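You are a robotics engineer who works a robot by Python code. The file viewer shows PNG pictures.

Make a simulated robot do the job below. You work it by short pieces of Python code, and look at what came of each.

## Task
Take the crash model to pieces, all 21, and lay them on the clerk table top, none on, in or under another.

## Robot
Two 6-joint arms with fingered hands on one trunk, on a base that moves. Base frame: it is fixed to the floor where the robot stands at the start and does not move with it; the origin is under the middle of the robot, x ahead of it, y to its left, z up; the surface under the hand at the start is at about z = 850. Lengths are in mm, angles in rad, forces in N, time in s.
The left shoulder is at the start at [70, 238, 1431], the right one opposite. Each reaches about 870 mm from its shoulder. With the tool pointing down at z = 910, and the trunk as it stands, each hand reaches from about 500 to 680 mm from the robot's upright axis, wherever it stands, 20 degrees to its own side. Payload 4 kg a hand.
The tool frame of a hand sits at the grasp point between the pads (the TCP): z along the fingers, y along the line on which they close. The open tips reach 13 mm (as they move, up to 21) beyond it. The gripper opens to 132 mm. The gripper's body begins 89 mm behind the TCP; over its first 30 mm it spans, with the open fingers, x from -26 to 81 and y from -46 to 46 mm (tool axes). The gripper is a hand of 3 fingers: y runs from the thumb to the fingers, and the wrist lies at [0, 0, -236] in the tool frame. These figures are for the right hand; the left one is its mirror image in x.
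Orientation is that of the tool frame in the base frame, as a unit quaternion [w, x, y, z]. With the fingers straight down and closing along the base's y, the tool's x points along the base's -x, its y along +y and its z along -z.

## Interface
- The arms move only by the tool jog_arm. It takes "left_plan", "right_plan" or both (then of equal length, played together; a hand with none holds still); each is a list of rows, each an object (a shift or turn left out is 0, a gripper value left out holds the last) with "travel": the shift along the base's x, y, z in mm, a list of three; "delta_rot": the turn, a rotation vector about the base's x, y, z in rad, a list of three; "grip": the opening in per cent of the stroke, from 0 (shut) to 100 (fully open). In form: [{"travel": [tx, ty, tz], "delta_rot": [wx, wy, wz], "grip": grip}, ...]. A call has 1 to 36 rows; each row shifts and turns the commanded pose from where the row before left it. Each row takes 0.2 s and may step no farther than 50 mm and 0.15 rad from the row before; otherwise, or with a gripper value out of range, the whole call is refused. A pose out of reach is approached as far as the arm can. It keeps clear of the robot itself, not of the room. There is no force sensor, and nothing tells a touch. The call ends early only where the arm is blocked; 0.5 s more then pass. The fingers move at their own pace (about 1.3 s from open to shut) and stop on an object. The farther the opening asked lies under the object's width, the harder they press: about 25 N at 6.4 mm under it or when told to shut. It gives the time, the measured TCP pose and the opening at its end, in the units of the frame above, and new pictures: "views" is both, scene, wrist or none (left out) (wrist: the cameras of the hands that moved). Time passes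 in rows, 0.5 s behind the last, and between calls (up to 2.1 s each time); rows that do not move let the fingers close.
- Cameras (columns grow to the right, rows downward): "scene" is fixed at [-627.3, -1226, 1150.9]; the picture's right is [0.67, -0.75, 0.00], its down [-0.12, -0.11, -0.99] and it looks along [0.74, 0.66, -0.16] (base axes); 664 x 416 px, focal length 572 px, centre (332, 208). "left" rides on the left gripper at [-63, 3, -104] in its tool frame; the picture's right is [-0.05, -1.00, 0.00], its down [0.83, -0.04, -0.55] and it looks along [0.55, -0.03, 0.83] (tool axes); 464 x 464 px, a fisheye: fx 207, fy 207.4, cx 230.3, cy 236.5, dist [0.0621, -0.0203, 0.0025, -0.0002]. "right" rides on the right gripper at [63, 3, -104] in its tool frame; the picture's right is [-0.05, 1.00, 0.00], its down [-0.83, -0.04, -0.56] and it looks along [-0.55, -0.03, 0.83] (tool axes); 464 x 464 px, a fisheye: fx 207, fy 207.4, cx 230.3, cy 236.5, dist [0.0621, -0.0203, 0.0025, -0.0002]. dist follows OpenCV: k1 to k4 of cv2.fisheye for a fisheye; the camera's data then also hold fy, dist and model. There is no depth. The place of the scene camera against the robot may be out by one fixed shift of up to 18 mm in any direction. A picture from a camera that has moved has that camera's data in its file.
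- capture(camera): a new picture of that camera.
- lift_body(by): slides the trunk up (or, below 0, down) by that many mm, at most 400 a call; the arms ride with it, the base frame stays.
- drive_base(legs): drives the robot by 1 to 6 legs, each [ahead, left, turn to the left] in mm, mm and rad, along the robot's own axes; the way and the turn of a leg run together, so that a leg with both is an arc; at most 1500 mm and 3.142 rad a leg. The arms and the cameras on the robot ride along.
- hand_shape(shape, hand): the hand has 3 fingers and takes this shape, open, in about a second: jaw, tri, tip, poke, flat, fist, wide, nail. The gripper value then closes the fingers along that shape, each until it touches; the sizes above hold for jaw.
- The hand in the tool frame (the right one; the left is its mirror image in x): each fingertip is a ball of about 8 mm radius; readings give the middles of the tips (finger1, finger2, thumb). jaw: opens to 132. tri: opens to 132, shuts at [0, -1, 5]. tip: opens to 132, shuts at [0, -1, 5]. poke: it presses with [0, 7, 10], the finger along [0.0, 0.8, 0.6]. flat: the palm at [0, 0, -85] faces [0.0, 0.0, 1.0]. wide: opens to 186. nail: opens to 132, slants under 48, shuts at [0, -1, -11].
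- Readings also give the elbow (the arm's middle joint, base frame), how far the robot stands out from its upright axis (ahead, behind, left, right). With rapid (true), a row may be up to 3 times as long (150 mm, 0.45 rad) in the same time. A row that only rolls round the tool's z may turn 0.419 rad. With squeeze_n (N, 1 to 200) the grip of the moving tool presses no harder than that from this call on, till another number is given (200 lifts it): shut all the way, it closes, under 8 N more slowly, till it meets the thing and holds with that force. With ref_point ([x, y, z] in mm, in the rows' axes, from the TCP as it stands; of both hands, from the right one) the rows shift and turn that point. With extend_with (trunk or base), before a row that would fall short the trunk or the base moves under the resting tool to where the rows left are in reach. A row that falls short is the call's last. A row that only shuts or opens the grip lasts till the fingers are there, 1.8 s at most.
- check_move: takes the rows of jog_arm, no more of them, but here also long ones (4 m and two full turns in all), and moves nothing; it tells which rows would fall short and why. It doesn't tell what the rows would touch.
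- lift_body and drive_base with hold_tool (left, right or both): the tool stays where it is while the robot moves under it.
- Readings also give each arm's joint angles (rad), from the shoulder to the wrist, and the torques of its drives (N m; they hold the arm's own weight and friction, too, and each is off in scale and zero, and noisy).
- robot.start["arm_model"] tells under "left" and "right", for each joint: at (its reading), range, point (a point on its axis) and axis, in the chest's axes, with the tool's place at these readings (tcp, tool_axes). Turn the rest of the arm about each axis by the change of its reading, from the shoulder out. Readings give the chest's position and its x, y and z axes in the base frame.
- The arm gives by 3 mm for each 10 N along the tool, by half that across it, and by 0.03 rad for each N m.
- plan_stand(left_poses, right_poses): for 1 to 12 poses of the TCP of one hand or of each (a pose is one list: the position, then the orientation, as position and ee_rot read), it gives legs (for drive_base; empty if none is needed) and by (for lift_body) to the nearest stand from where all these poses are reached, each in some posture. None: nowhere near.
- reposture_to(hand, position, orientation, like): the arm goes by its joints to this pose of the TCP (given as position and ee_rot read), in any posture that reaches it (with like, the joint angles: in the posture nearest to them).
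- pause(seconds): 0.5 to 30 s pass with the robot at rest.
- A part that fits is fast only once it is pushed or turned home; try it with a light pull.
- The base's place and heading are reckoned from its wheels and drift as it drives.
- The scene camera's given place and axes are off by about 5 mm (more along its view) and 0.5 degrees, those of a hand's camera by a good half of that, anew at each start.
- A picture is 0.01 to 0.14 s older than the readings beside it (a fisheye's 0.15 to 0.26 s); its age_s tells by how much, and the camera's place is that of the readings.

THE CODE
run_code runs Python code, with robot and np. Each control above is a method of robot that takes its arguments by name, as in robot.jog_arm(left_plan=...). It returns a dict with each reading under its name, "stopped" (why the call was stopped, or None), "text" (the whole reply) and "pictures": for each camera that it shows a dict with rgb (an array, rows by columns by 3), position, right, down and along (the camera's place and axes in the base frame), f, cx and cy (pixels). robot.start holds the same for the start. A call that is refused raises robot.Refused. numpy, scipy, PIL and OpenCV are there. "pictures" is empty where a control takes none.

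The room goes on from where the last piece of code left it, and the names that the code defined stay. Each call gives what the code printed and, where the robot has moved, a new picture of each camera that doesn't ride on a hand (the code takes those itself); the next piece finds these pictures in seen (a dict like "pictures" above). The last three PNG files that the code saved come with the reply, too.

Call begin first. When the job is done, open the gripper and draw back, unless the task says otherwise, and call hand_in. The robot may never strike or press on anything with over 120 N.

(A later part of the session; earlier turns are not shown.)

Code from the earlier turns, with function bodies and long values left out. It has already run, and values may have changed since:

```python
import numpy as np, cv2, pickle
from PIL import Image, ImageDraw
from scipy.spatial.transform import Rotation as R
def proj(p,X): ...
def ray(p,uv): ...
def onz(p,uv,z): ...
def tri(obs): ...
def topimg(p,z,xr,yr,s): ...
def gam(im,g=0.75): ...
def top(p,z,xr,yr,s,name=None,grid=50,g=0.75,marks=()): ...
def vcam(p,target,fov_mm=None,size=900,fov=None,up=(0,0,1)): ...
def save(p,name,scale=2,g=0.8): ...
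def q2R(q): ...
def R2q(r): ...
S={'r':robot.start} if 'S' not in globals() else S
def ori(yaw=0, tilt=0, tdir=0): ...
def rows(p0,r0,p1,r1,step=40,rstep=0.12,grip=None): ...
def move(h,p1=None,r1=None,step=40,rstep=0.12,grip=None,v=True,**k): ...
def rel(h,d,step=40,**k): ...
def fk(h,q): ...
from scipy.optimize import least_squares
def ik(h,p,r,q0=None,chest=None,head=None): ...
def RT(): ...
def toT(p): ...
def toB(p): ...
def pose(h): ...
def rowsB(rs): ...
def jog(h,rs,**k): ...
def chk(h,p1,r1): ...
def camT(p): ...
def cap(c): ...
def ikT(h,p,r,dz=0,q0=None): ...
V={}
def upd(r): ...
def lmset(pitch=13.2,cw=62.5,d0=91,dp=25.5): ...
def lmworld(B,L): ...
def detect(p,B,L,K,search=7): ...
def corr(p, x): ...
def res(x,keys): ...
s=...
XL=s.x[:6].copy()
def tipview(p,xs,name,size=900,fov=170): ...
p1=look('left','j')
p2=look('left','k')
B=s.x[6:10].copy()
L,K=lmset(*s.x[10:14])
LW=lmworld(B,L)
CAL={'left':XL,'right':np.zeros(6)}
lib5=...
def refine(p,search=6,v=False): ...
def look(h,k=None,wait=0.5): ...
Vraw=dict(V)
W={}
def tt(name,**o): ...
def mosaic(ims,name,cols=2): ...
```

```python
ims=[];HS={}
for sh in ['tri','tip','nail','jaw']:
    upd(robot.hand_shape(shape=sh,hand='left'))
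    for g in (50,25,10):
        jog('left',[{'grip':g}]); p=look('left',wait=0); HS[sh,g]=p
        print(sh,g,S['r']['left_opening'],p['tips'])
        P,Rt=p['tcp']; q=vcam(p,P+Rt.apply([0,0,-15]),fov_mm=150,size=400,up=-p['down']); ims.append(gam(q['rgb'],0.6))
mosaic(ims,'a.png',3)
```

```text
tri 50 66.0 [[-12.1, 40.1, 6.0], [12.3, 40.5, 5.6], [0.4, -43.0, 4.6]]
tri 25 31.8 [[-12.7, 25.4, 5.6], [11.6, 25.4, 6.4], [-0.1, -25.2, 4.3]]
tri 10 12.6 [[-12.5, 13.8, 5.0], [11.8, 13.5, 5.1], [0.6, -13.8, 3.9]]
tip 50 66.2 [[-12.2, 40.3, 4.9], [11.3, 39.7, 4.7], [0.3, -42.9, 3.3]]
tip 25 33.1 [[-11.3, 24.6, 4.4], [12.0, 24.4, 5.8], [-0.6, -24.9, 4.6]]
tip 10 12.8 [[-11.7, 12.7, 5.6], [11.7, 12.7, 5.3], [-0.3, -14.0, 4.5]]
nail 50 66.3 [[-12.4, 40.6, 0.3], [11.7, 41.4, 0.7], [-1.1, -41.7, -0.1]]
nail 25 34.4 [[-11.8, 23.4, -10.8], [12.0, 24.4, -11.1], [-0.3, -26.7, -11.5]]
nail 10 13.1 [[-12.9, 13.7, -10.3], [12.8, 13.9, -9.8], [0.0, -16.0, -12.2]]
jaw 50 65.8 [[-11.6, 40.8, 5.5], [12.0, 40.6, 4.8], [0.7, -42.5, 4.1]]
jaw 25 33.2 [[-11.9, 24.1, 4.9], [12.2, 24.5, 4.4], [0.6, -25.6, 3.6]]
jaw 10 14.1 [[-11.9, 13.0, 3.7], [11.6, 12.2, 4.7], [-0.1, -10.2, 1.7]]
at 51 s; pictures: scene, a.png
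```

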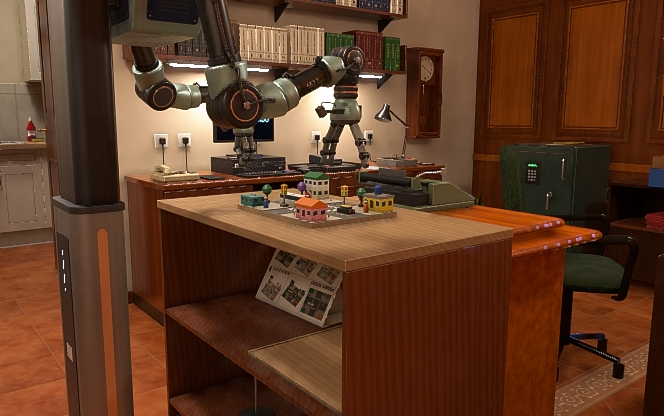

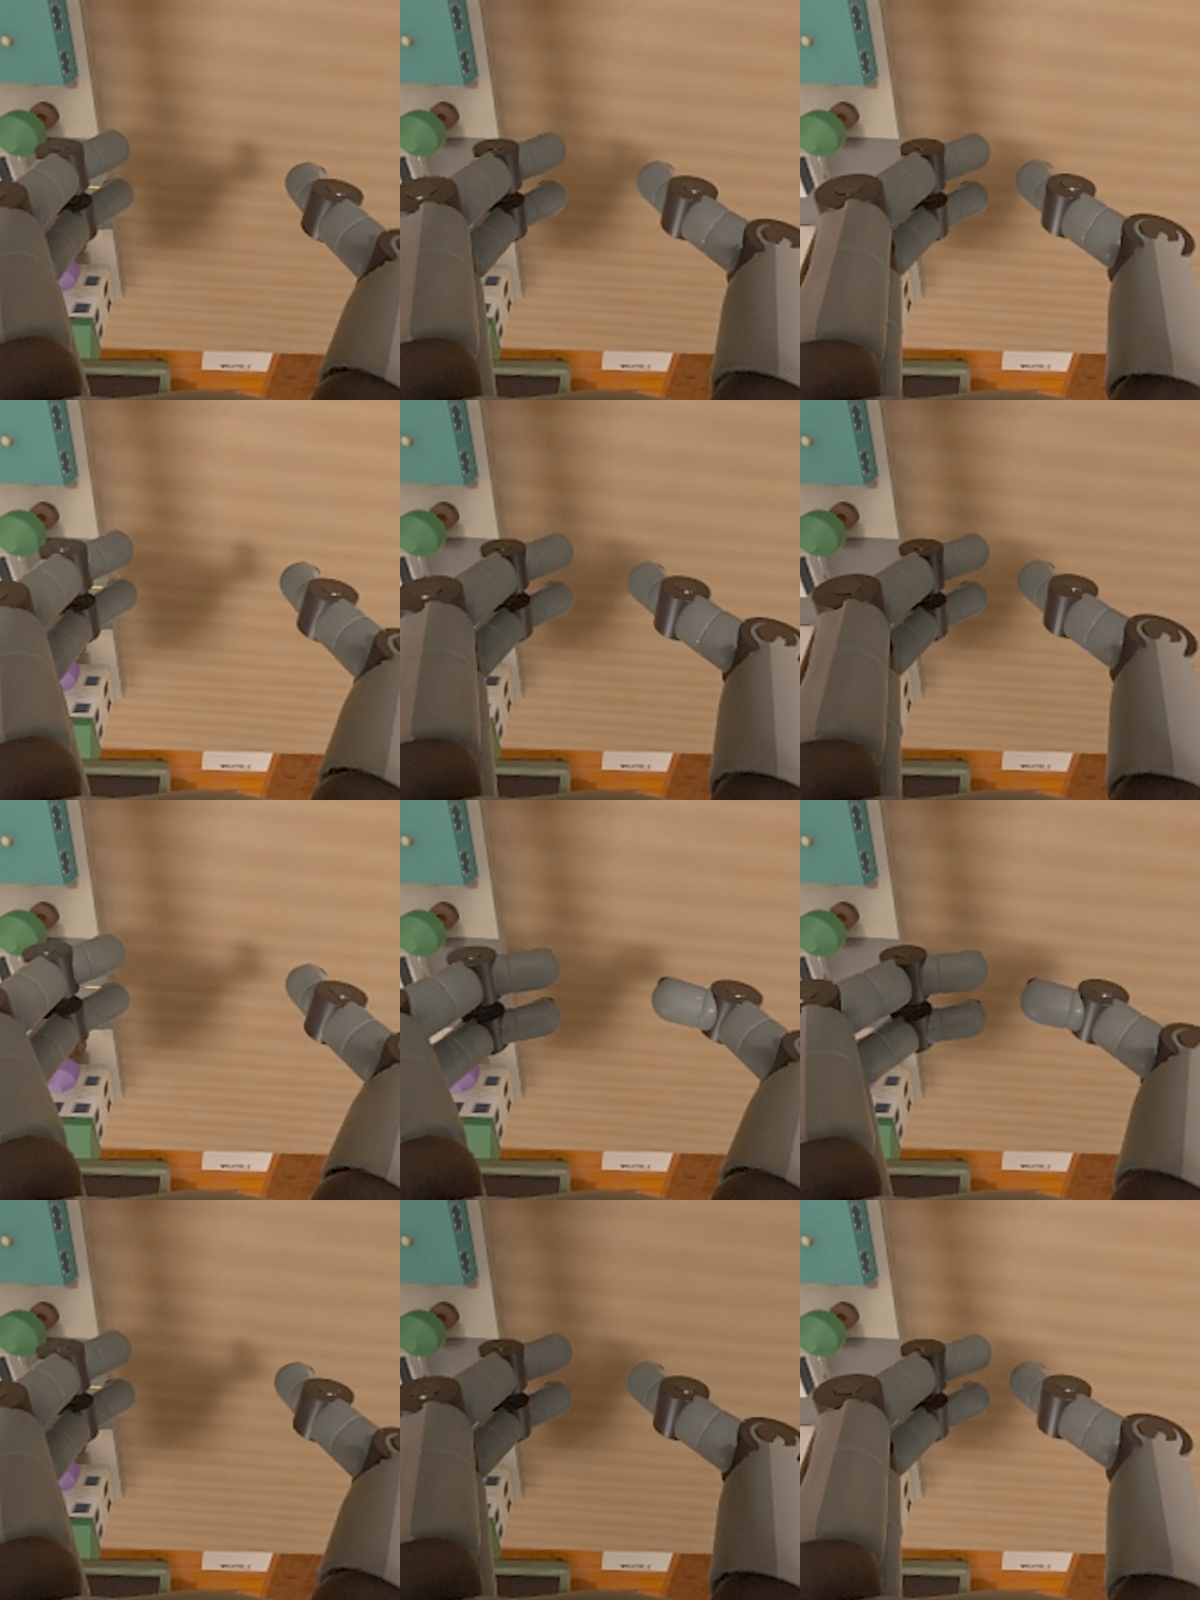

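```python
def toolpt(p,uv,xp):
    P,Rt=p['tcp']; q=vcam(p,P+Rt.apply([0,0,-15]),fov_mm=150,size=400,up=-p['down'])
    v=Rt.inv().apply(ray(q,np.array(uv,float))); c=Rt.inv().apply(p['position']-P)
    return c+v*(xp-c[0])/v[0]
for g,pts in [(50,[(330,193),(352,197),(398,245)]),(25,[(285,192),(310,196),(372,235),(398,248)]),(10,[(267,188),(291,192),(360,230),(390,243)])]:
    print(g,[toolpt(HS['jaw',g],u,-9 if i<2 else -11) for i,u in enumerate(pts)])
print([toolpt(HS['jaw',25],u,-21) for u in [(97,149),(75,152)]],toolpt(HS['jaw',10],(53,187),-23),toolpt(HS['jaw',10],(18,195),-23))
p=cap('scene'); q=vcam(p,pose('left')[0]+[0,0,60],fov_mm=350,size=900); Image.fromarray(gam(q['rgb'],0.6)).save('a.png')
print(S['r']['robot x, y, heading'],toT(S['r']['chest position']))
```

```text
50 [array([ -9.  , -44.74, -20.38]), array([ -9.  , -51.65, -22.33]), array([-11.  , -52.22, -48.81])]
25 [array([ -9.  , -28.83, -21.15]), array([ -9.  , -36.95, -22.98]), array([-11.  , -47.02, -45.07]), array([-11.  , -51.57, -50.01])]
10 [array([ -9.  , -22.98, -19.04]), array([ -9.  , -30.95, -20.96]), array([-11.  , -44.55, -43.09]), array([-11.  , -50.42, -48.14])]
[array([-21.  ,  34.06, -20.05]), array([-21.  ,  39.99, -23.07])] [-23.    36.41 -47.21] [-23.    42.65 -51.35]
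[47.6, -11.7, -0.185] [  53.06    0.88 1491.3 ]
at 51 s; pictures: a.png
```

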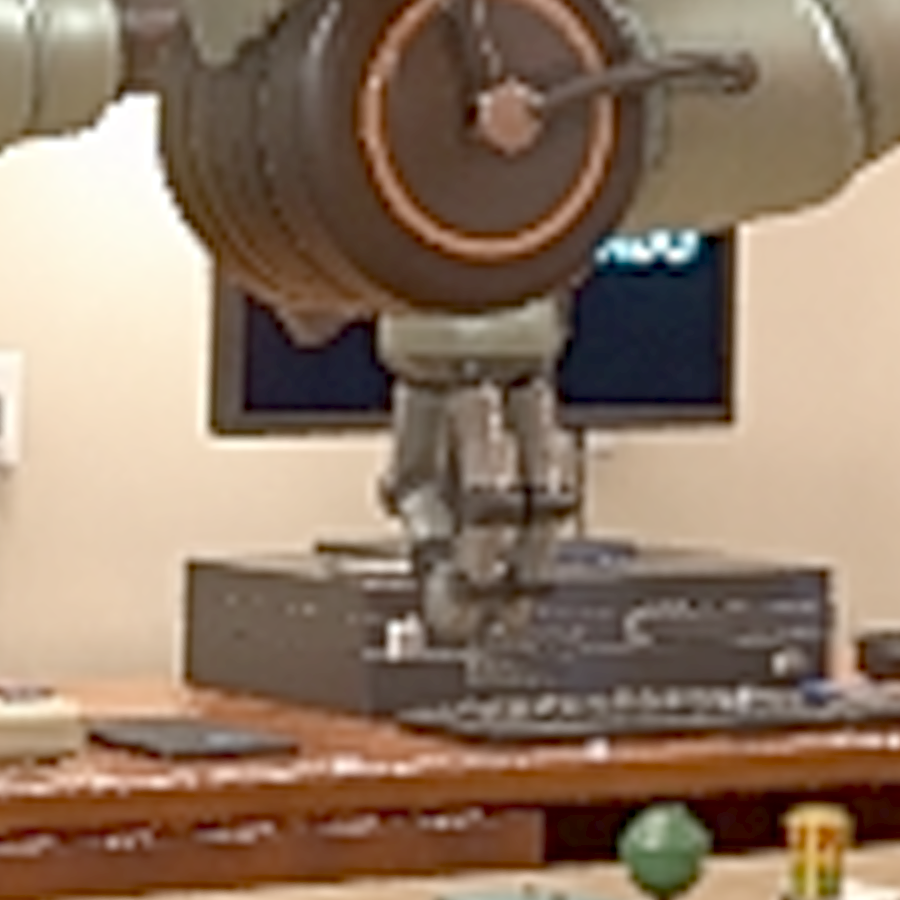

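```python
def reach_ok(h,p,r,chestz,bx=0,by=0):
    c=toB(toT(np.array(S['r']['chest position'],float))+[bx,by,0]); c[2]=chestz
    q,e,el=ik(h,toB(p),RT().inv()*r,chest=c,q0=[0.5,0,0,1.3,0,-1.8,S['r'][h+'_joint angles'][6]])
    return e<0.5 and q[3]>0.25,q
for cz in (1490,1430,1370,1310):
    for z in (865,920,1010):
        line=[]
        for y in (200,300,420,520,600):
            xs=[x for x in range(380,820,20) if reach_ok('left',[x,y,z],ori(-180),cz,bx=30)[0]]
            line.append(f"y{y}:{xs[0]}-{xs[-1]}" if xs else f"y{y}:none")
        print(cz,z,line)
top(W['i'],851,(300,1000),(-450,750),1,'a.png',grid=50)
top(W['d'],851,(300,1000),(-450,750),1,'b.png',grid=50)
```

```text
1490 865 ['y200:380-640', 'y300:380-640', 'y420:380-620', 'y520:380-560', 'y600:380-500']
1490 920 ['y200:380-680', 'y300:380-680', 'y420:380-660', 'y520:380-600', 'y600:380-540']
1490 1010 ['y200:380-720', 'y300:380-720', 'y420:380-700', 'y520:400-660', 'y600:400-600']
1430 865 ['y200:380-680', 'y300:380-680', 'y420:380-660', 'y520:380-600', 'y600:380-560']
1430 920 ['y200:380-720', 'y300:380-720', 'y420:380-680', 'y520:380-640', 'y600:380-580']
1430 1010 ['y200:600-760', 'y300:380-740', 'y420:420-720', 'y520:460-680', 'y600:460-640']
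1370 865 ['y200:380-720', 'y300:380-720', 'y420:380-700', 'y520:380-640', 'y600:380-600']
1370 920 ['y200:380-740', 'y300:380-740', 'y420:400-720', 'y520:420-680', 'y600:420-620']
1370 1010 ['y200:680-760', 'y300:680-760', 'y420:440-740', 'y520:480-700', 'y600:480-660']
1310 865 ['y200:380-740', 'y300:380-740', 'y420:400-720', 'y520:440-680', 'y600:440-620']
1310 920 ['y200:640-760', 'y300:380-760', 'y420:440-740', 'y520:460-700', 'y600:460-640']
1310 1010 ['y200:740-780', 'y300:720-780', 'y420:460-740', 'y520:500-700', 'y600:500-660']
at 51 s; pictures: a.png, b.png
```

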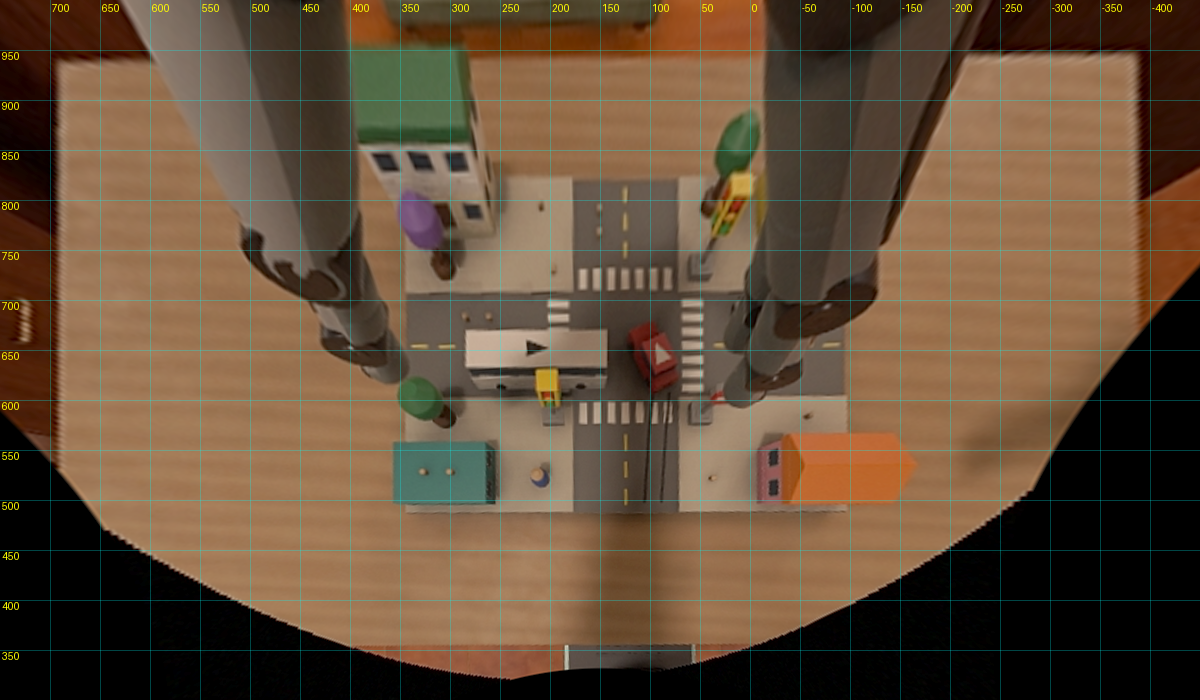

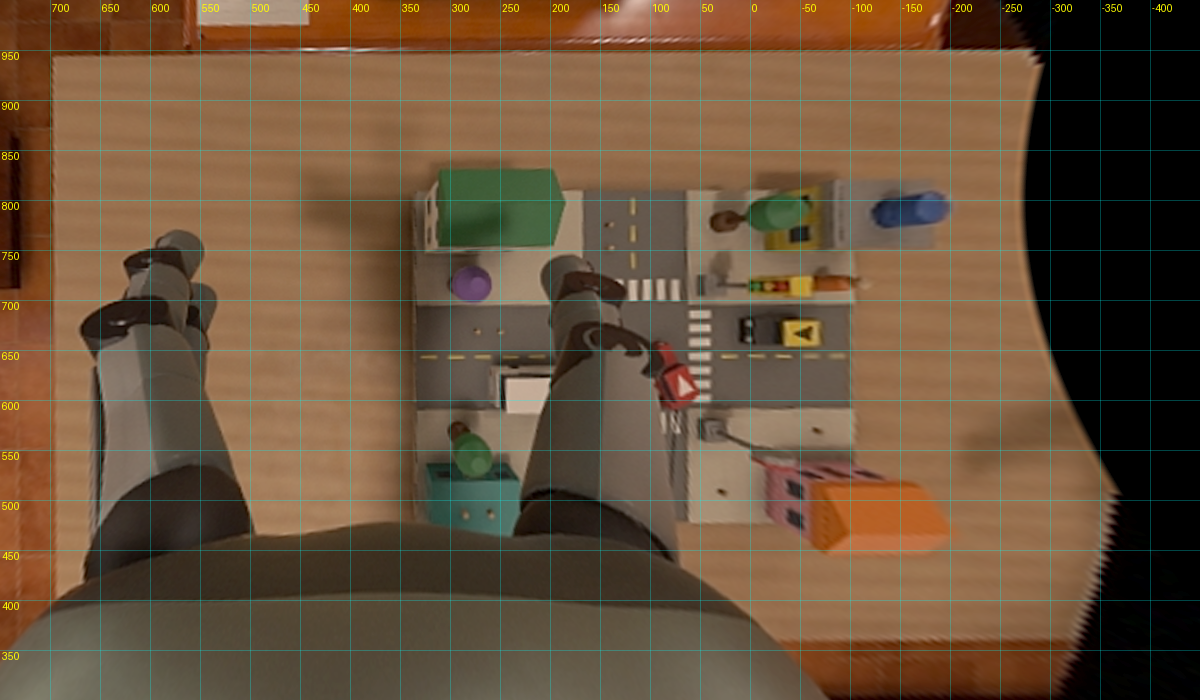

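```python
from scipy.ndimage import gaussian_filter1d
def prof(p,z,xr,yr):
    a=topimg(p,z,xr,yr,2).astype(float).mean(2).mean(1); a=np.log(a); return gaussian_filter1d(a,2)-gaussian_filter1d(a,14)
for k1,k2,xr,yr in [('d','j',(480,760),(380,450)),('d','k',(640,800),(420,450)),('c','e',(830,930),(60,200)),('b','i',(380,470),(60,250)),('c','h',(830,930),(60,200))]:
    zs=np.arange(838,862,1.); cs=[np.corrcoef(prof(W[k1],z,xr,yr)[10:-10],prof(W[k2],z,xr,yr)[10:-10])[0,1] for z in zs]
    print(k1,k2,zs[np.argmax(cs)],np.round(max(cs),2))
def wire(p,segs,target,fov,size=700,g=0.7):
    q=vcam(p,target,fov,size); im=Image.fromarray(gam(q['rgb'],g)); d=ImageDraw.Draw(im)
    for sg in segs:
        uv=proj(q,np.array(sg,float)); d.line([tuple(u) for u in uv],fill=(0,255,255))
    return im
segs=[[[487.5,335.5,z],[560,335.3,z]] for z in (866,850,845)]
mosaic([wire(W['j'],segs,[520,335,860],100),wire(W['d'],segs,[560,335,860],100)],'a.png')
```

```text
d j 848.0 0.94
d k 847.0 0.89
c e 849.0 0.99
b i 847.0 0.93
c h 847.0 0.99
at 51 s; pictures: a.png
```

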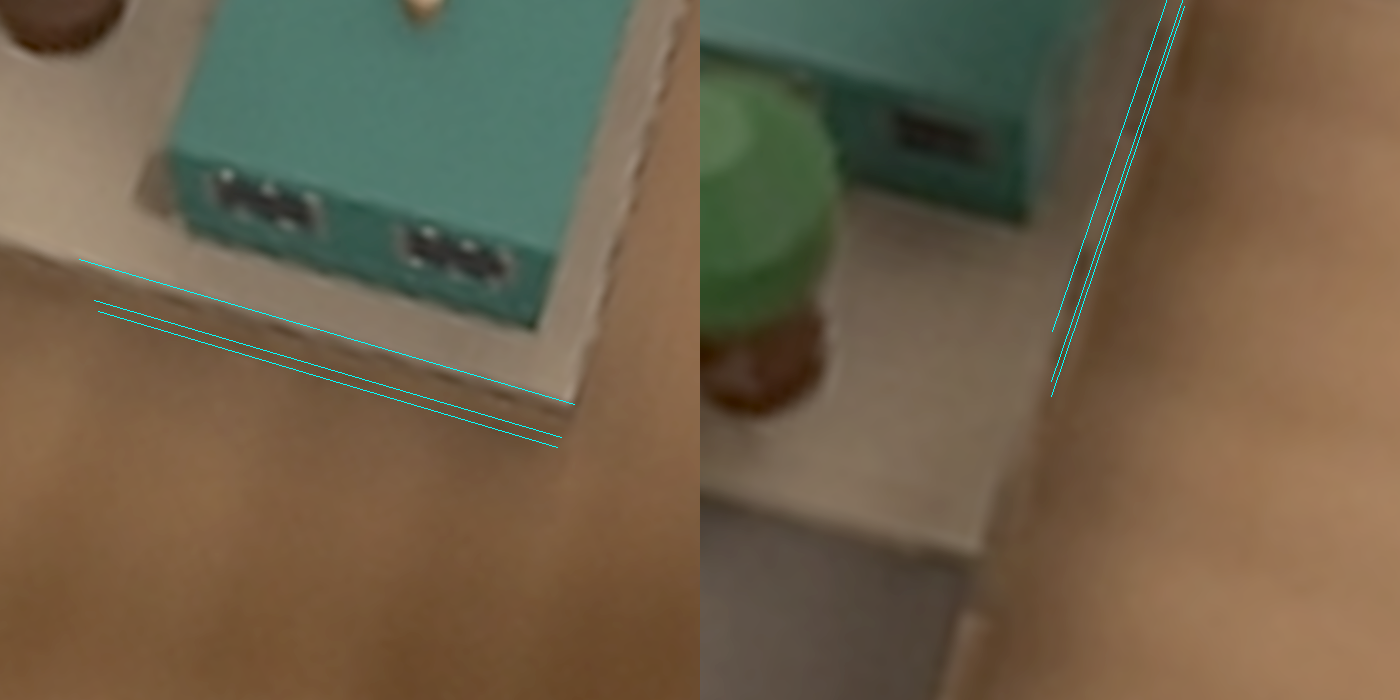

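```python
def go(h,p1,r1,tol=0.8,n=2,v=True,**k):
    p1=np.array(p1,float)
    move(h,p1,r1,v=False,**k)
    for i in range(n):
        p,rr=pose(h); e=np.linalg.norm(p-p1); er=np.linalg.norm((rr*r1.inv()).as_rotvec())
        if (e<tol and er<0.008) or e>15: break
        move(h,p1,r1,v=False)
    p,rr=pose(h)
    if v: print(h,'at',p,'err',np.round(p-p1,1),'rot',np.round((rr*r1.inv()).as_rotvec()*1000),'open',S['r'][h+'_opening'])
    return np.linalg.norm(p-p1)
upd(robot.lift_body(by=-60))
go('left',[540,430,872],ori(-180),grip=25,step=25)
for i in range(7):
    jog('left',[{'travel':[0,0,-2]}]); print(pose('left')[0],S['r']['left_joint torques'],S['r']['left_fingertips'],S['r']['chest position'])
rel('left',[0,0,60])
```

```text
left at [541.16 428.58 871.  ] err [ 1.2 -1.4 -1. ] rot [ 0.  0. -3.] open 31.1
[538.96 428.88 869.9 ] [8.01, 4.77, -1.72, 7.18, -0.32, 0.1, 0.21] [[-12.4, 24.4, 6.2], [11.3, 23.9, 6.2], [-0.2, -25.1, 4.2]] [52.5, -9.3, 1431.1]
[541.23 430.32 867.4 ] [8.48, 4.72, -1.55, 6.95, -0.37, 0.06, 0.14] [[-12.4, 24.4, 6.2], [11.3, 23.9, 6.2], [-0.2, -25.1, 4.2]] [52.5, -9.2, 1431.2]
[538.48 428.18 866.5 ] [8.57, 4.78, -1.65, 6.48, -0.41, 0.11, 0.1] [[-12.4, 24.4, 6.2], [11.3, 23.9, 6.2], [-0.2, -25.1, 4.2]] [52.4, -9.2, 1431.2]
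[539.78 430.46 864.6 ] [8.02, 5.23, -1.63, 5.9, -0.43, 0.26, 0.1] [[-12.4, 24.4, 6.2], [11.3, 23.9, 6.2], [-0.2, -25.1, 4.2]] [51.7, -8.3, 1431.3]
[539.21 430.25 864.6 ] [7.36, 3.85, -1.59, 6.09, -0.28, 0.35, 0.17] [[-12.2, 24.2, 4.3], [12.2, 24.0, 5.5], [-0.2, -25.1, 4.2]] [51.3, -8.4, 1431.3]
[539.31 429.76 864.7 ] [6.22, 4.22, -1.67, 4.18, -0.37, 0.69, 0.12] [[-12.2, 24.2, 4.3], [12.2, 24.0, 5.5], [-0.2, -25.1, 4.2]] [50.5, -9.2, 1431.2]
[539.35 430.07 864.9 ] [5.35, 2.98, -1.65, 3.77, -0.39, 0.68, 0.21] [[-12.2, 24.2, 4.3], [12.2, 24.0, 5.5], [-0.2, -25.1, 4.2]] [50.0, -10.5, 1430.6]
left at [538.58 428.19 917.5 ] open 34.5
at 60 s; pictures: scene
```

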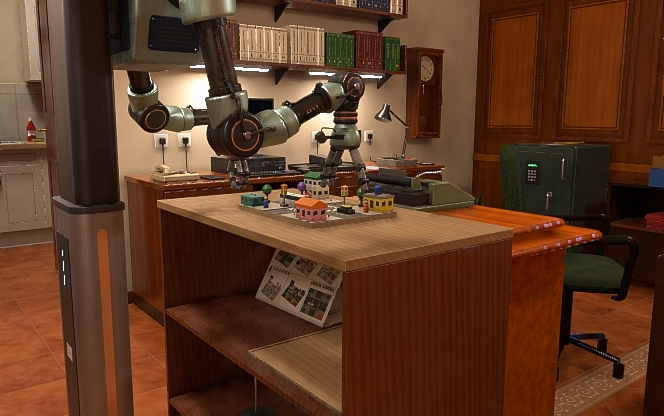

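```python
lib6=r'''
CMD={} if 'CMD' not in globals() else CMD
def sync(h): CMD[h]=pose(h)
def mv(h,p1=None,r1=None,step=40,rstep=0.12,grip=None,v=True,free=True,**k):
    p0,r0=CMD[h]
    p1=p0 if p1 is None else np.array(p1,float)
    if r1 is None: r1=r0
    r=jog(h,rows(p0,r0,p1,r1,step,rstep,grip),**k)
    p,rr=pose(h); e=p-p1; er=(rr*r1.inv()).as_rotvec()
    bad=bool(r.get('stopped')) or 'short' in r['text'] or (free and (np.linalg.norm(e)>6 or np.linalg.norm(er)>0.03))
    if bad: sync(h); print('!! fell short or off; resynced')
    elif free: CMD[h]=(p1+0.3*e,R.from_rotvec(0.3*er)*r1)
    else: CMD[h]=(p1,r1)
    if v or bad: print(h,'at',np.round(p,1),'err',np.round(e,1),'rot',np.round(er*1000),'open',S['r'][h+'_opening'])
    if bad: raise RuntimeError('move fell short')
    return r
def mr(h,d,**k): return mv(h,CMD[h][0]+np.array(d,float),**k)
def grip(h,mm,**k):
    r=jog(h,[{'grip':float(np.clip(mm/1.32,0,100))}],**k); print('opening',S['r'][h+'_opening'],S['r'][h+'_fingertips']); return r
# pieces: list of primitives (kind,dx,dy,z0,z1,a,b) about the origin (x,y,zbase,yaw)
def tree(): return [('c',0,0,0,9,10,0),('c',0,0,9,28,3,0),('c',0,0,28,36,11,0),('c',0,0,36,50,15.5,0),('c',0,0,50,60,10,0)]
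def tl(): return [('b',0,0,0,8,10,10),('c',0,0,8,42,2,0),('b',0,0,42,71,8,8)]
def fig(): return [('c',0,0,0,28,7.5,0),('c',0,0,28,38,5,0)]
def house(hh): return [('b',0,0,0,hh,26,39)]
def gable(): return [('b',0,0,0,6,28,41),('b',0,0,6,13,19,41),('b',0,0,13,20,7,41)]
def sdf(pc,X):
    x,y,z,yaw=pc['at']; c,s=np.cos(np.radians(yaw)),np.sin(np.radians(yaw))
    d=X-[x,y,z]; lx=c*d[:,0]+s*d[:,1]; ly=-s*d[:,0]+c*d[:,1]; best=np.full(len(X),1e9)
    for k,dx,dy,z0,z1,a,b in pc['g']:
        qz=np.abs(d[:,2]-(z0+z1)/2)-(z1-z0)/2
        Q=np.c_[np.hypot(lx-dx,ly-dy)-a,qz] if k=='c' else np.c_[np.abs(lx-dx)-a,np.abs(ly-dy)-b,qz]
        best=np.minimum(best,np.linalg.norm(np.maximum(Q,0),axis=1)+np.minimum(Q.max(1),0))
    return best
def handsph(op):
    t=op/2+8; C=[];Rr=[]
    for x,sg in ((12,1),(-12,1),(0,-1)):
        pts=np.array([[x,sg*t,5],[x,sg*(t+np.interp(op,[13,33,66,132],[10,8,4,0])),-20],[x,sg*np.interp(op,[13,33,66,132],[42,47,52,64]),-47],[x,sg*32,-92]]); rr=[8.7,10,12,13]
        for i in range(3):
            for u in np.linspace(0,1,5): C.append(pts[i]*(1-u)+pts[i+1]*u); Rr.append(rr[i]*(1-u)+rr[i+1]*u)
    return np.array(C),np.array(Rr)
def clear(P,r,op,skip=(),up=60,n=3):
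    C,Rr=handsph(op); X=np.array(P)+r.apply(C); X=np.concatenate([X+[0,0,u] for u in np.arange(0,up+1,6)]); Rr=np.tile(Rr,len(X)//len(Rr))
    out=sorted((round(float((sdf(pc,X)-Rr).min()),1),k) for k,pc in PC.items() if k not in skip)
    return out[:n]
def outline(pc):
    x,y,z,yaw=pc['at']; Rz=R.from_euler('z',yaw,degrees=True); segs=[]
    for k,dx,dy,z0,z1,a,b in pc['g']:
        an=np.linspace(0,2*np.pi,25)
        ring=np.c_[a*np.cos(an),a*np.sin(an)] if k=='c' else np.array([[a,b],[-a,b],[-a,-b],[a,-b],[a,b]],float)
        for zz in (z0,z1): segs.append(Rz.apply(np.c_[ring+[dx,dy],np.full(len(ring),zz)])+[x,y,z])
    return segs
'''
open('lib6.py','w').write(lib6); exec(lib6)
PC={'tlA':dict(at=[578.5,195.1,866,0],g=tl()),'tlB':dict(at=[714.8,59.6,866,0],g=tl()),
'treeA':dict(at=[577,297,866,0],g=tree()),'purple':dict(at=[716,297.5,866,0],g=tree()),'treeB':dict(at=[773,48,866,0],g=tree()),
'blue':dict(at=[519.5,207,866,0],g=fig()),'orange':dict(at=[716.8,-42,866,0],g=fig()),
'bus':dict(at=[621.7,207,864,0],g=[('b',0,0,0,37,15.3,58)]),
'red':dict(at=[630,104,864,24],g=[('b',0,0,0,14,28,12),('b',-6,0,14,24,15,11)]),
'taxi':dict(at=[672.3,-2.5,864,90],g=[('b',0,0,0,14,28,12),('b',-6,0,14,24,15,11)]),
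'sign':dict(at=[578.5,59.6,866,0],g=[('b',0,0,0,8,10,10),('c',0,0,8,42,2,0),('b',0,0,42,66,3,12)]),
'teal':dict(at=[520.7,288.9,866,0],g=house(30)),'cream':dict(at=[773,288.5,866,0],g=house(30)),'white':dict(at=[773,288.5,896,0],g=house(30)),'groof':dict(at=[773,288.5,926,0],g=gable()),
'pink':dict(at=[521,-34,866,0],g=house(30)),'oroof':dict(at=[521,-34,896,0],g=gable()),
'yellow':dict(at=[773,-34,866,0],g=house(40)),'slab':dict(at=[773,-34,906,0],g=[('b',0,0,0,7,28,41)]),'tank':dict(at=[773,-45,913,0],g=[('c',0,0,0,22,11,0)]),
'board':dict(at=[646.7,127.4,848,0],g=[('b',0,0,0,16,159,208)])}
allsegs=lambda:[s_ for k,pc in PC.items() if k!='board' for s_ in outline(pc)]
wire(W['e'],allsegs(),[650,130,880],480,1300).save('a.png')
wire(W['b'],allsegs(),[650,130,880],480,1300).save('b.png')
sync('left');sync('right'); CMD['left']=(np.array([539.3,429.3,917.3]),ori(-180))
for P in ([578.5,195,929],[578.5,195,1000],[519.5,207,885],[519.5,207,980],[622,207,890],[716,297,912]): print(P,chk('left',P,ori(-180)))
```

```text
[578.5, 195, 929] every row is in reach
[578.5, 195, 1000] every row is in reach
[519.5, 207, 885] every row is in reach
[519.5, 207, 980] every row is in reach
[622, 207, 890] every row is in reach
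[716, 297, 912] left hand would fall short: row 1 (row 1: the arm is stretched; short by 32.0 mm and 0.0 rad; the last pose is in reach with the trunk moved by -100.0 mm; with extend_with the robot looks for a place from which the rows are in reach)
at 60 s; pictures: scene, a.png, b.png
```

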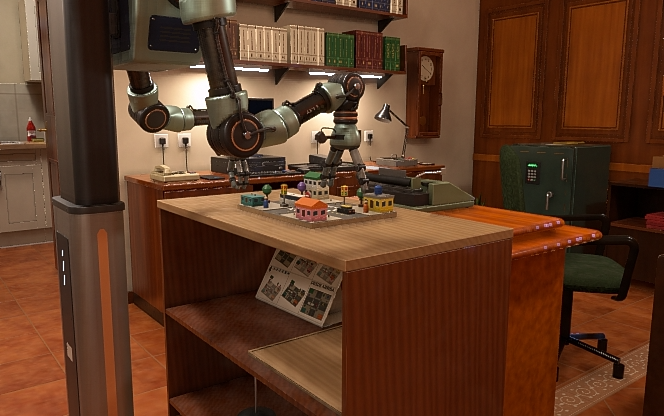

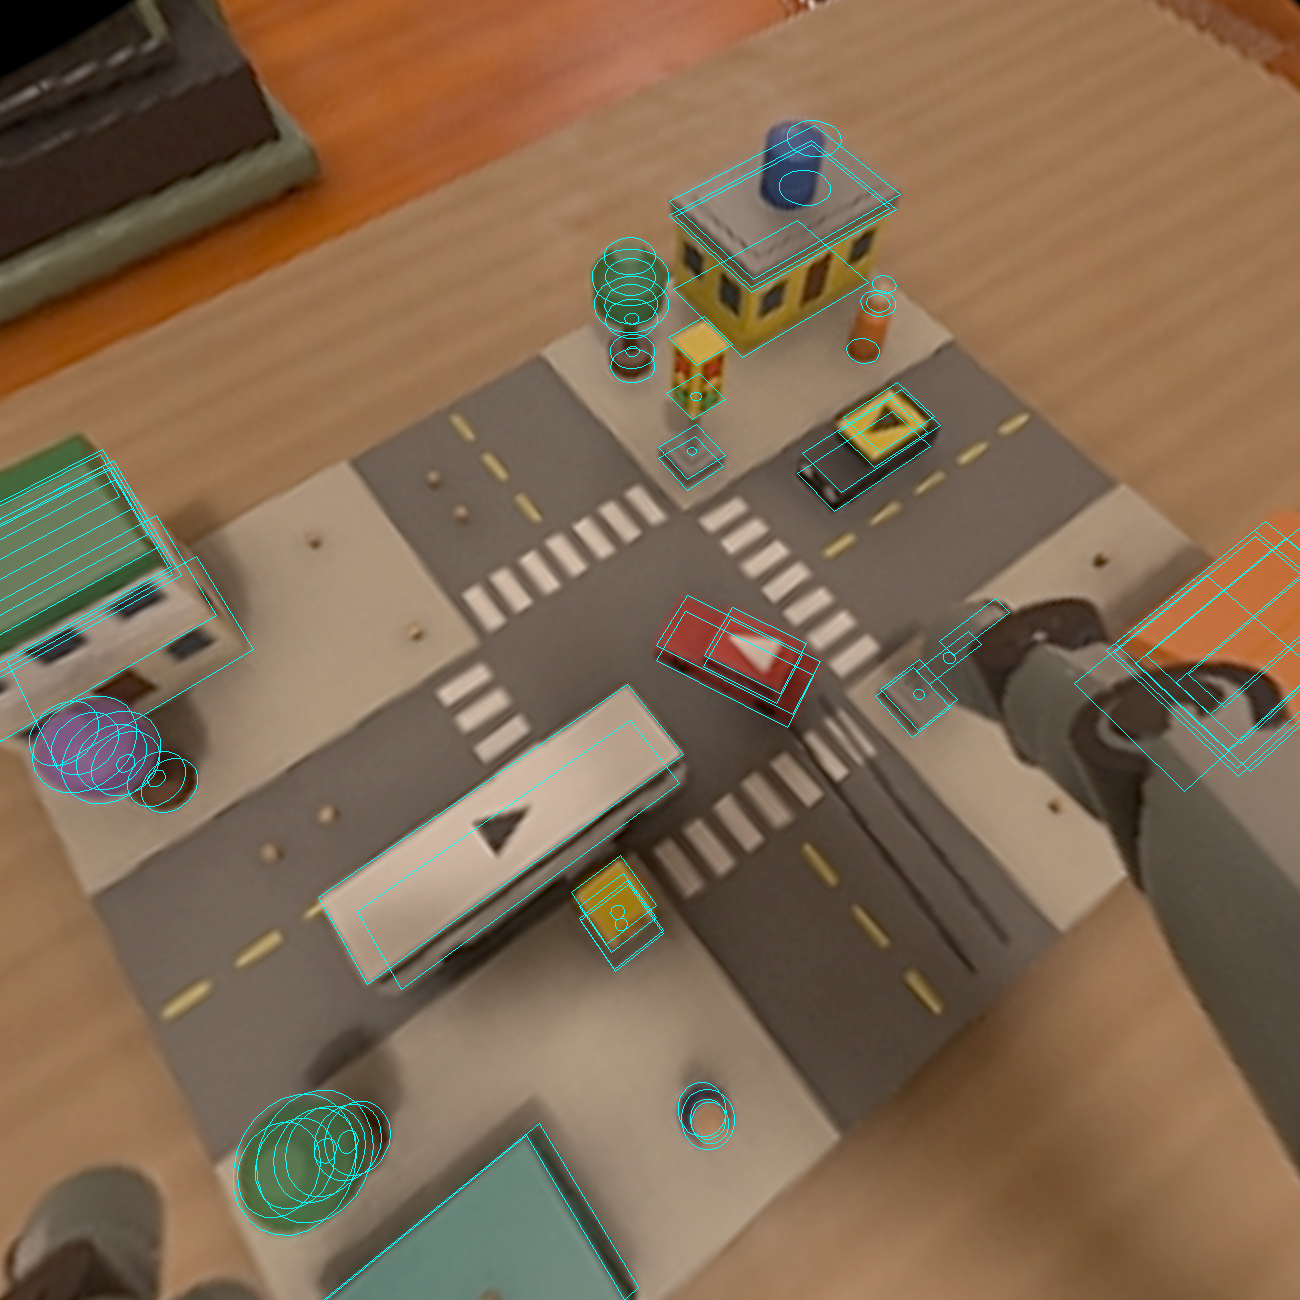

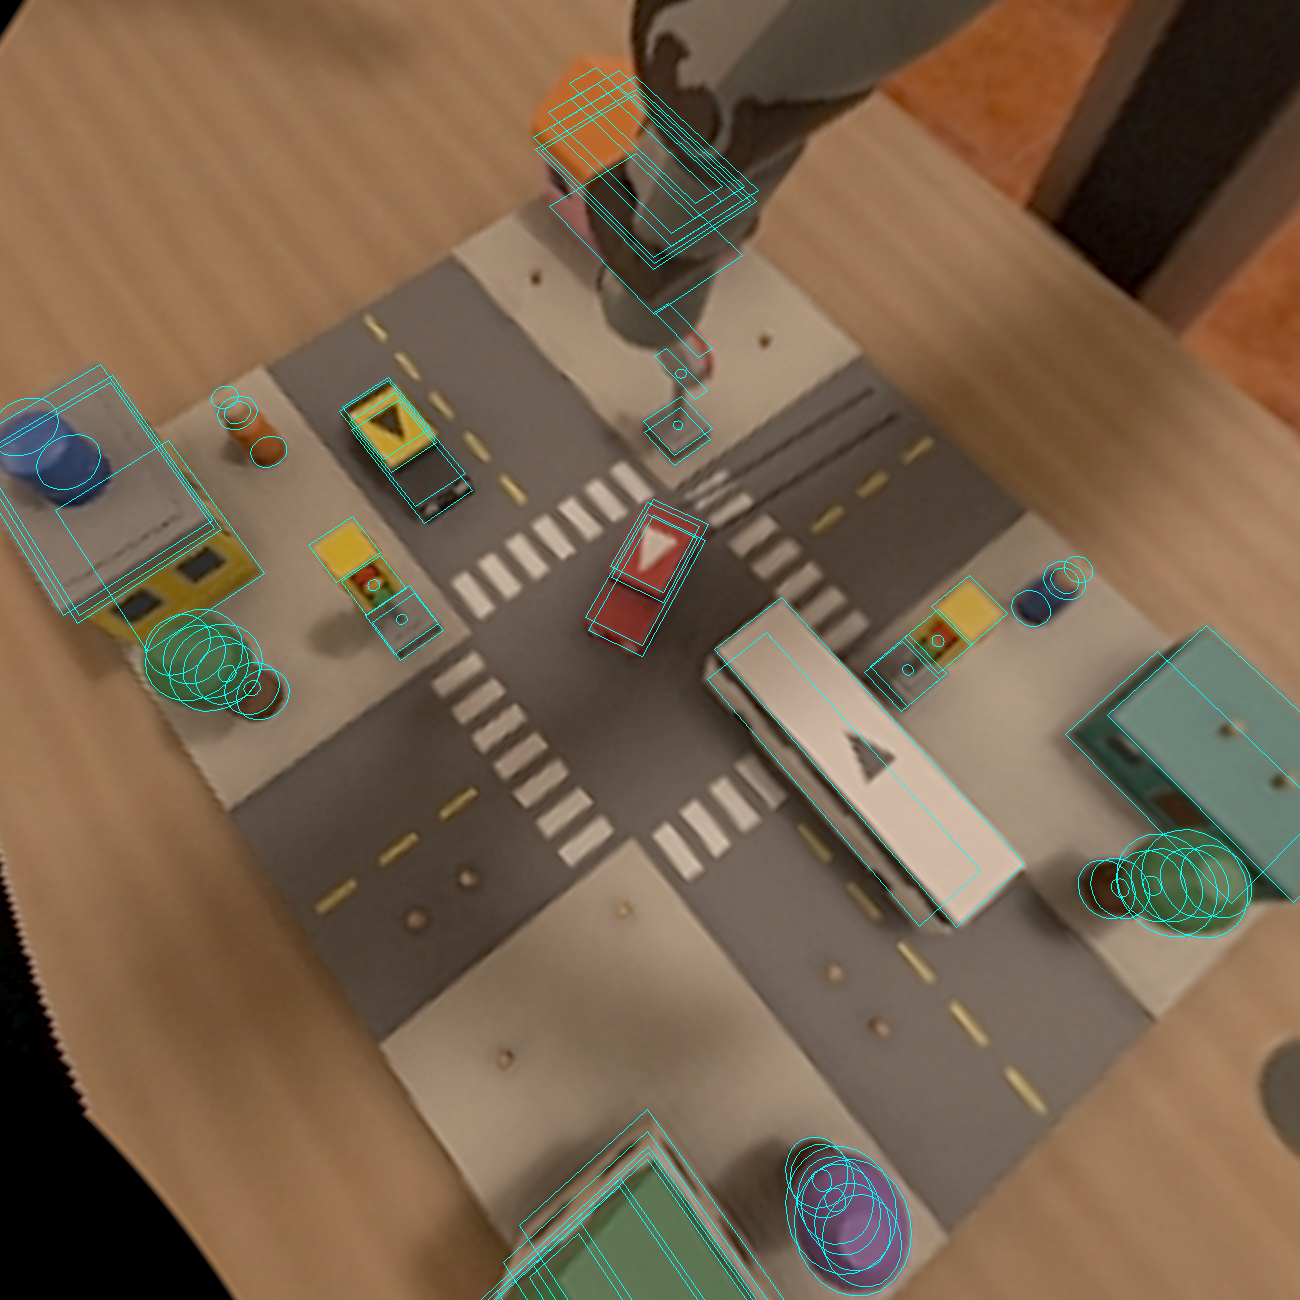

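```python
def show(p,name,target,fov=130,size=800,pcs=(),g=0.7):
    segs=[s_ for k in pcs for s_ in outline(PC[k])]
    q=vcam(p,target,fov,size,up=-p['tcp'][1].apply([0,0,1])); im=Image.fromarray(gam(q['rgb'],g)); d=ImageDraw.Draw(im,'RGBA')
    for sg in segs:
        uv=proj(q,np.array(sg,float)); d.line([tuple(u) for u in uv],fill=(0,255,255,130))
    if name: im.save(name)
    return im
def hover(h,P,r,op,pcs,name='a.png',**k):
    mv(h,P,r,grip=op/1.32,**k)
    p=look(h); q,x=refine(p,v=True)
    off=np.zeros(3)
    if x is not None:
        # true place of the TCP minus its reading
        T=p['tcp'][0]; off=R.from_rotvec(x[3:6]).apply(T-p['position'])+q['position']-T
    print('TCP offset',np.round(off,1))
    c=np.array(PC[pcs[0]]['at'][:3])+[0,0,30]
    show(q,name,c,150,pcs=pcs)
    return q,off
mv('left',[539.3,429.3,990])
print(clear([578.5,195.1,928],ori(-180),40,skip=['tlA']))
q,off=hover('left',[578.5,195.1,968],ori(-180),40,['tlA'])
```

```text
left at [537.6 428.1 989.7] err [-1.7 -1.2 -0.3] rot [-2. -2. -5.] open 34.5
[(18.4, 'bus'), (40.9, 'teal'), (48.9, 'treeA')]
left at [579.6 195.5 968.2] err [1.1 0.4 0.2] rot [-2. -0. -5.] open 40.1
marks 25 shift [ 1.  -0.3  0.1] turn [ 1.6 -0.6 -0.5] rms 0.13
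TCP offset [ 1.1 -0.2  0.2]
at 63 s; pictures: scene, a.png
```

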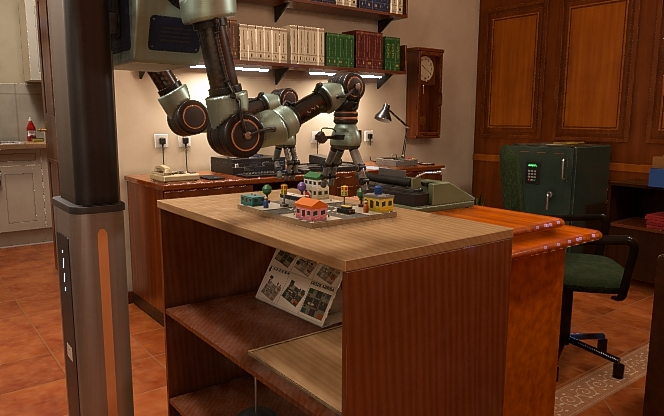

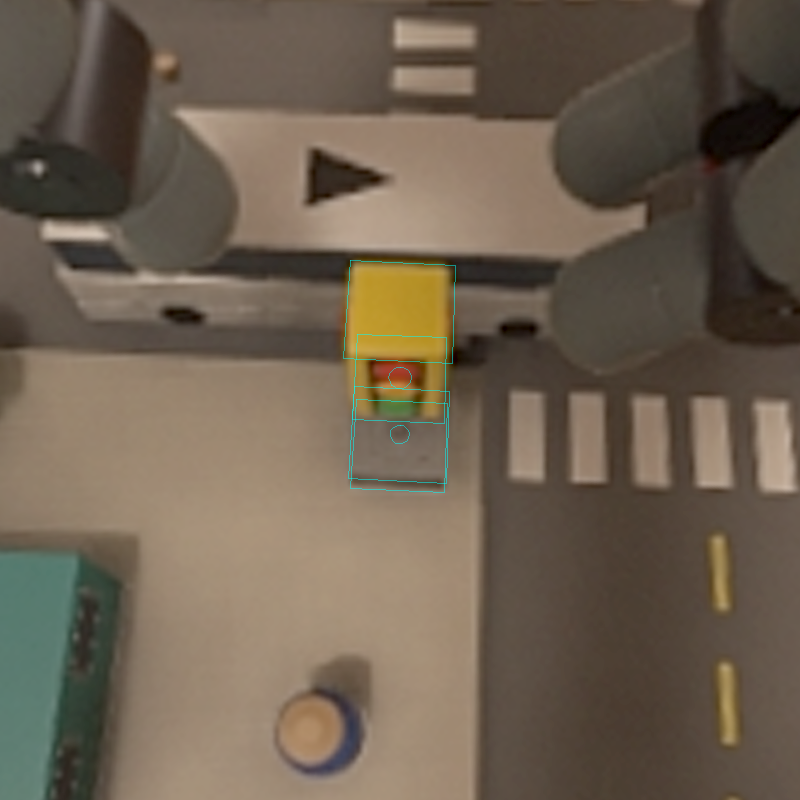

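```python
def descend(h,P,off,step=10):
    # shift the commanded pose by what separates the true TCP from the goal
    true=pose(h)[0]+off; d=np.array(P,float)-true
    mr(h,[d[0],d[1],0],v=False)
    mr(h,[0,0,d[2]],step=step)
descend('left',[578.5,195.1,927],off)
grip('left',0,squeeze_n=12)
p1=look('left'); t0=S['r']['left_joint torques']; print(pose('left')[0],t0)
for i in range(4):
    mr('left',[0,0,3],free=False); print(S['r']['left_joint torques'])
p2=look('left')
mosaic([show(refine(p,v=True)[0],None,[578.5,195,900],150,700,pcs=['tlA']) for p in (p1,p2)],'a.png')
```

```text
left at [577.8 194.7 925.2] err [ 0.4 -0.1 -1.3] rot [-1. -0. -3.] open 40.1
opening 8.2 [[-11.2, 7.4, 2.8], [12.2, 13.7, 6.4], [-0.3, -12.0, 3.9]]
[577.09 195.09 926.3 ] [10.42, -1.74, -1.72, 8.29, -0.04, 0.34, 0.23]
left at [578.3 194.8 926.8] err [ 0.7 -0.  -2.3] rot [-1.  2. -2.] open 7.4
[12.03, -2.16, -1.7, 9.81, -0.07, 0.29, 0.22]
left at [578.  194.2 931.7] err [ 0.4 -0.6 -0.4] rot [-0. -2. -2.] open 7.8
[10.8, -1.42, -1.62, 8.07, -0.16, 0.23, 0.25]
left at [577.5 193.4 935.6] err [-0.  -1.4  0.5] rot [-1. -0. -2.] open 7.3
[10.23, -1.57, -1.68, 8.18, -0.25, 0.17, 0.21]
left at [577.3 193.2 938.3] err [-0.2 -1.6  0.2] rot [-0. -2. -2.] open 7.3
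[10.09, -1.41, -1.68, 7.85, -0.27, 0.21, 0.2]
marks 22 shift [-0.3 -0.6 -0.4] turn [ 2.6 -0.3  0. ] rms 0.17
marks 22 shift [-0.  -0.7  1.2] turn [ 0.9 -0.4  0.7] rms 0.16
at 71 s; pictures: scene, a.png
```

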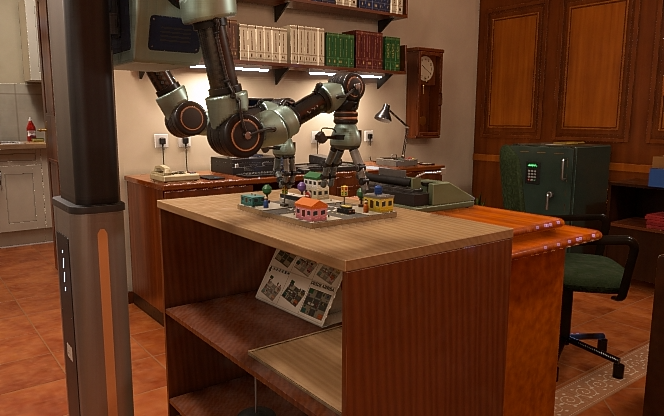

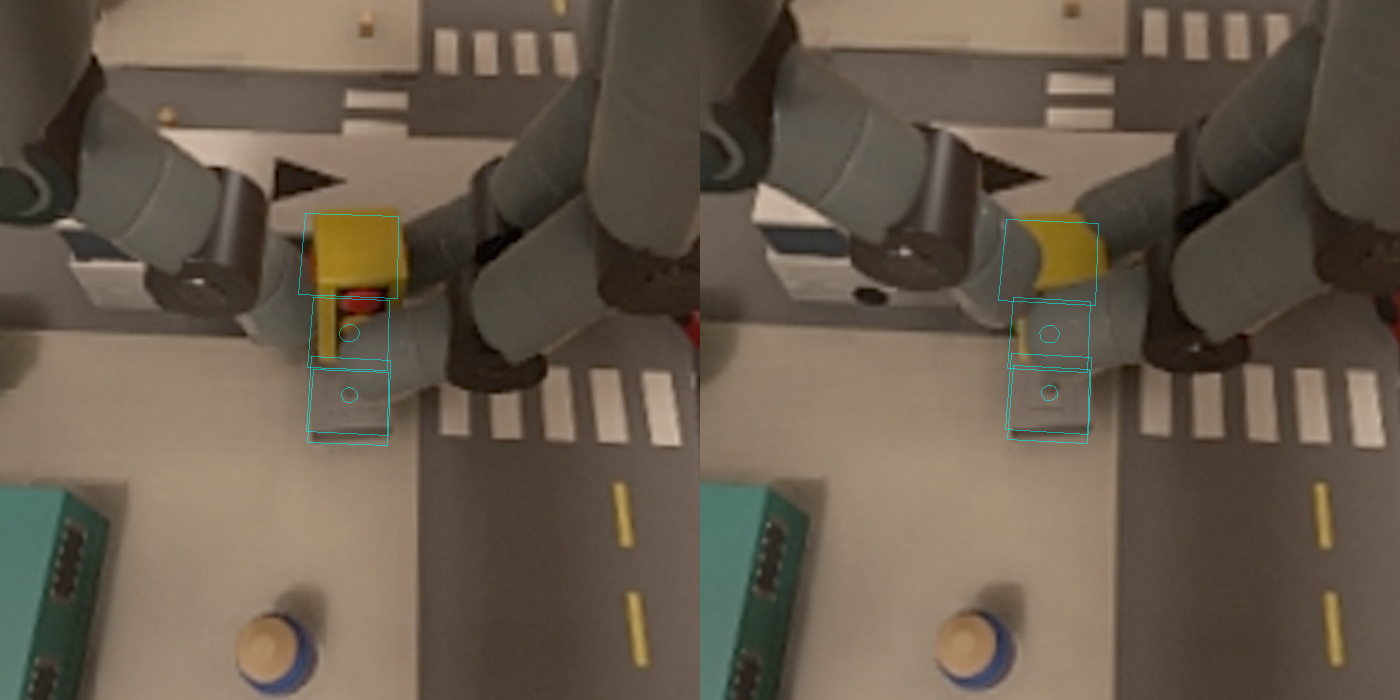

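```python
print(S['r']['left_fingertips'])
grip('left',36)
p3=look('left'); q3,_=refine(p3,v=True)
ims=[show(refine(p)[0],None,[578.5,195,925],70,600,g=0.55) for p in (p1,p2,p3)]
ps=cap('scene'); ims.append(gam(vcam(ps,[578,195,920],200,600)['rgb'],0.7))
mosaic(ims,'a.png')
```

```text
[[-11.9, 4.9, 1.6], [12.6, 9.8, 4.2], [-0.5, -9.2, 3.5]]
opening 35.4 [[-11.9, 25.4, 5.4], [11.7, 24.7, 5.0], [-0.5, -26.6, 4.9]]
marks 20 shift [ 0.  -0.8  1.3] turn [ 1.1 -0.6  0.6] rms 0.18
at 73 s; pictures: scene, a.png
```

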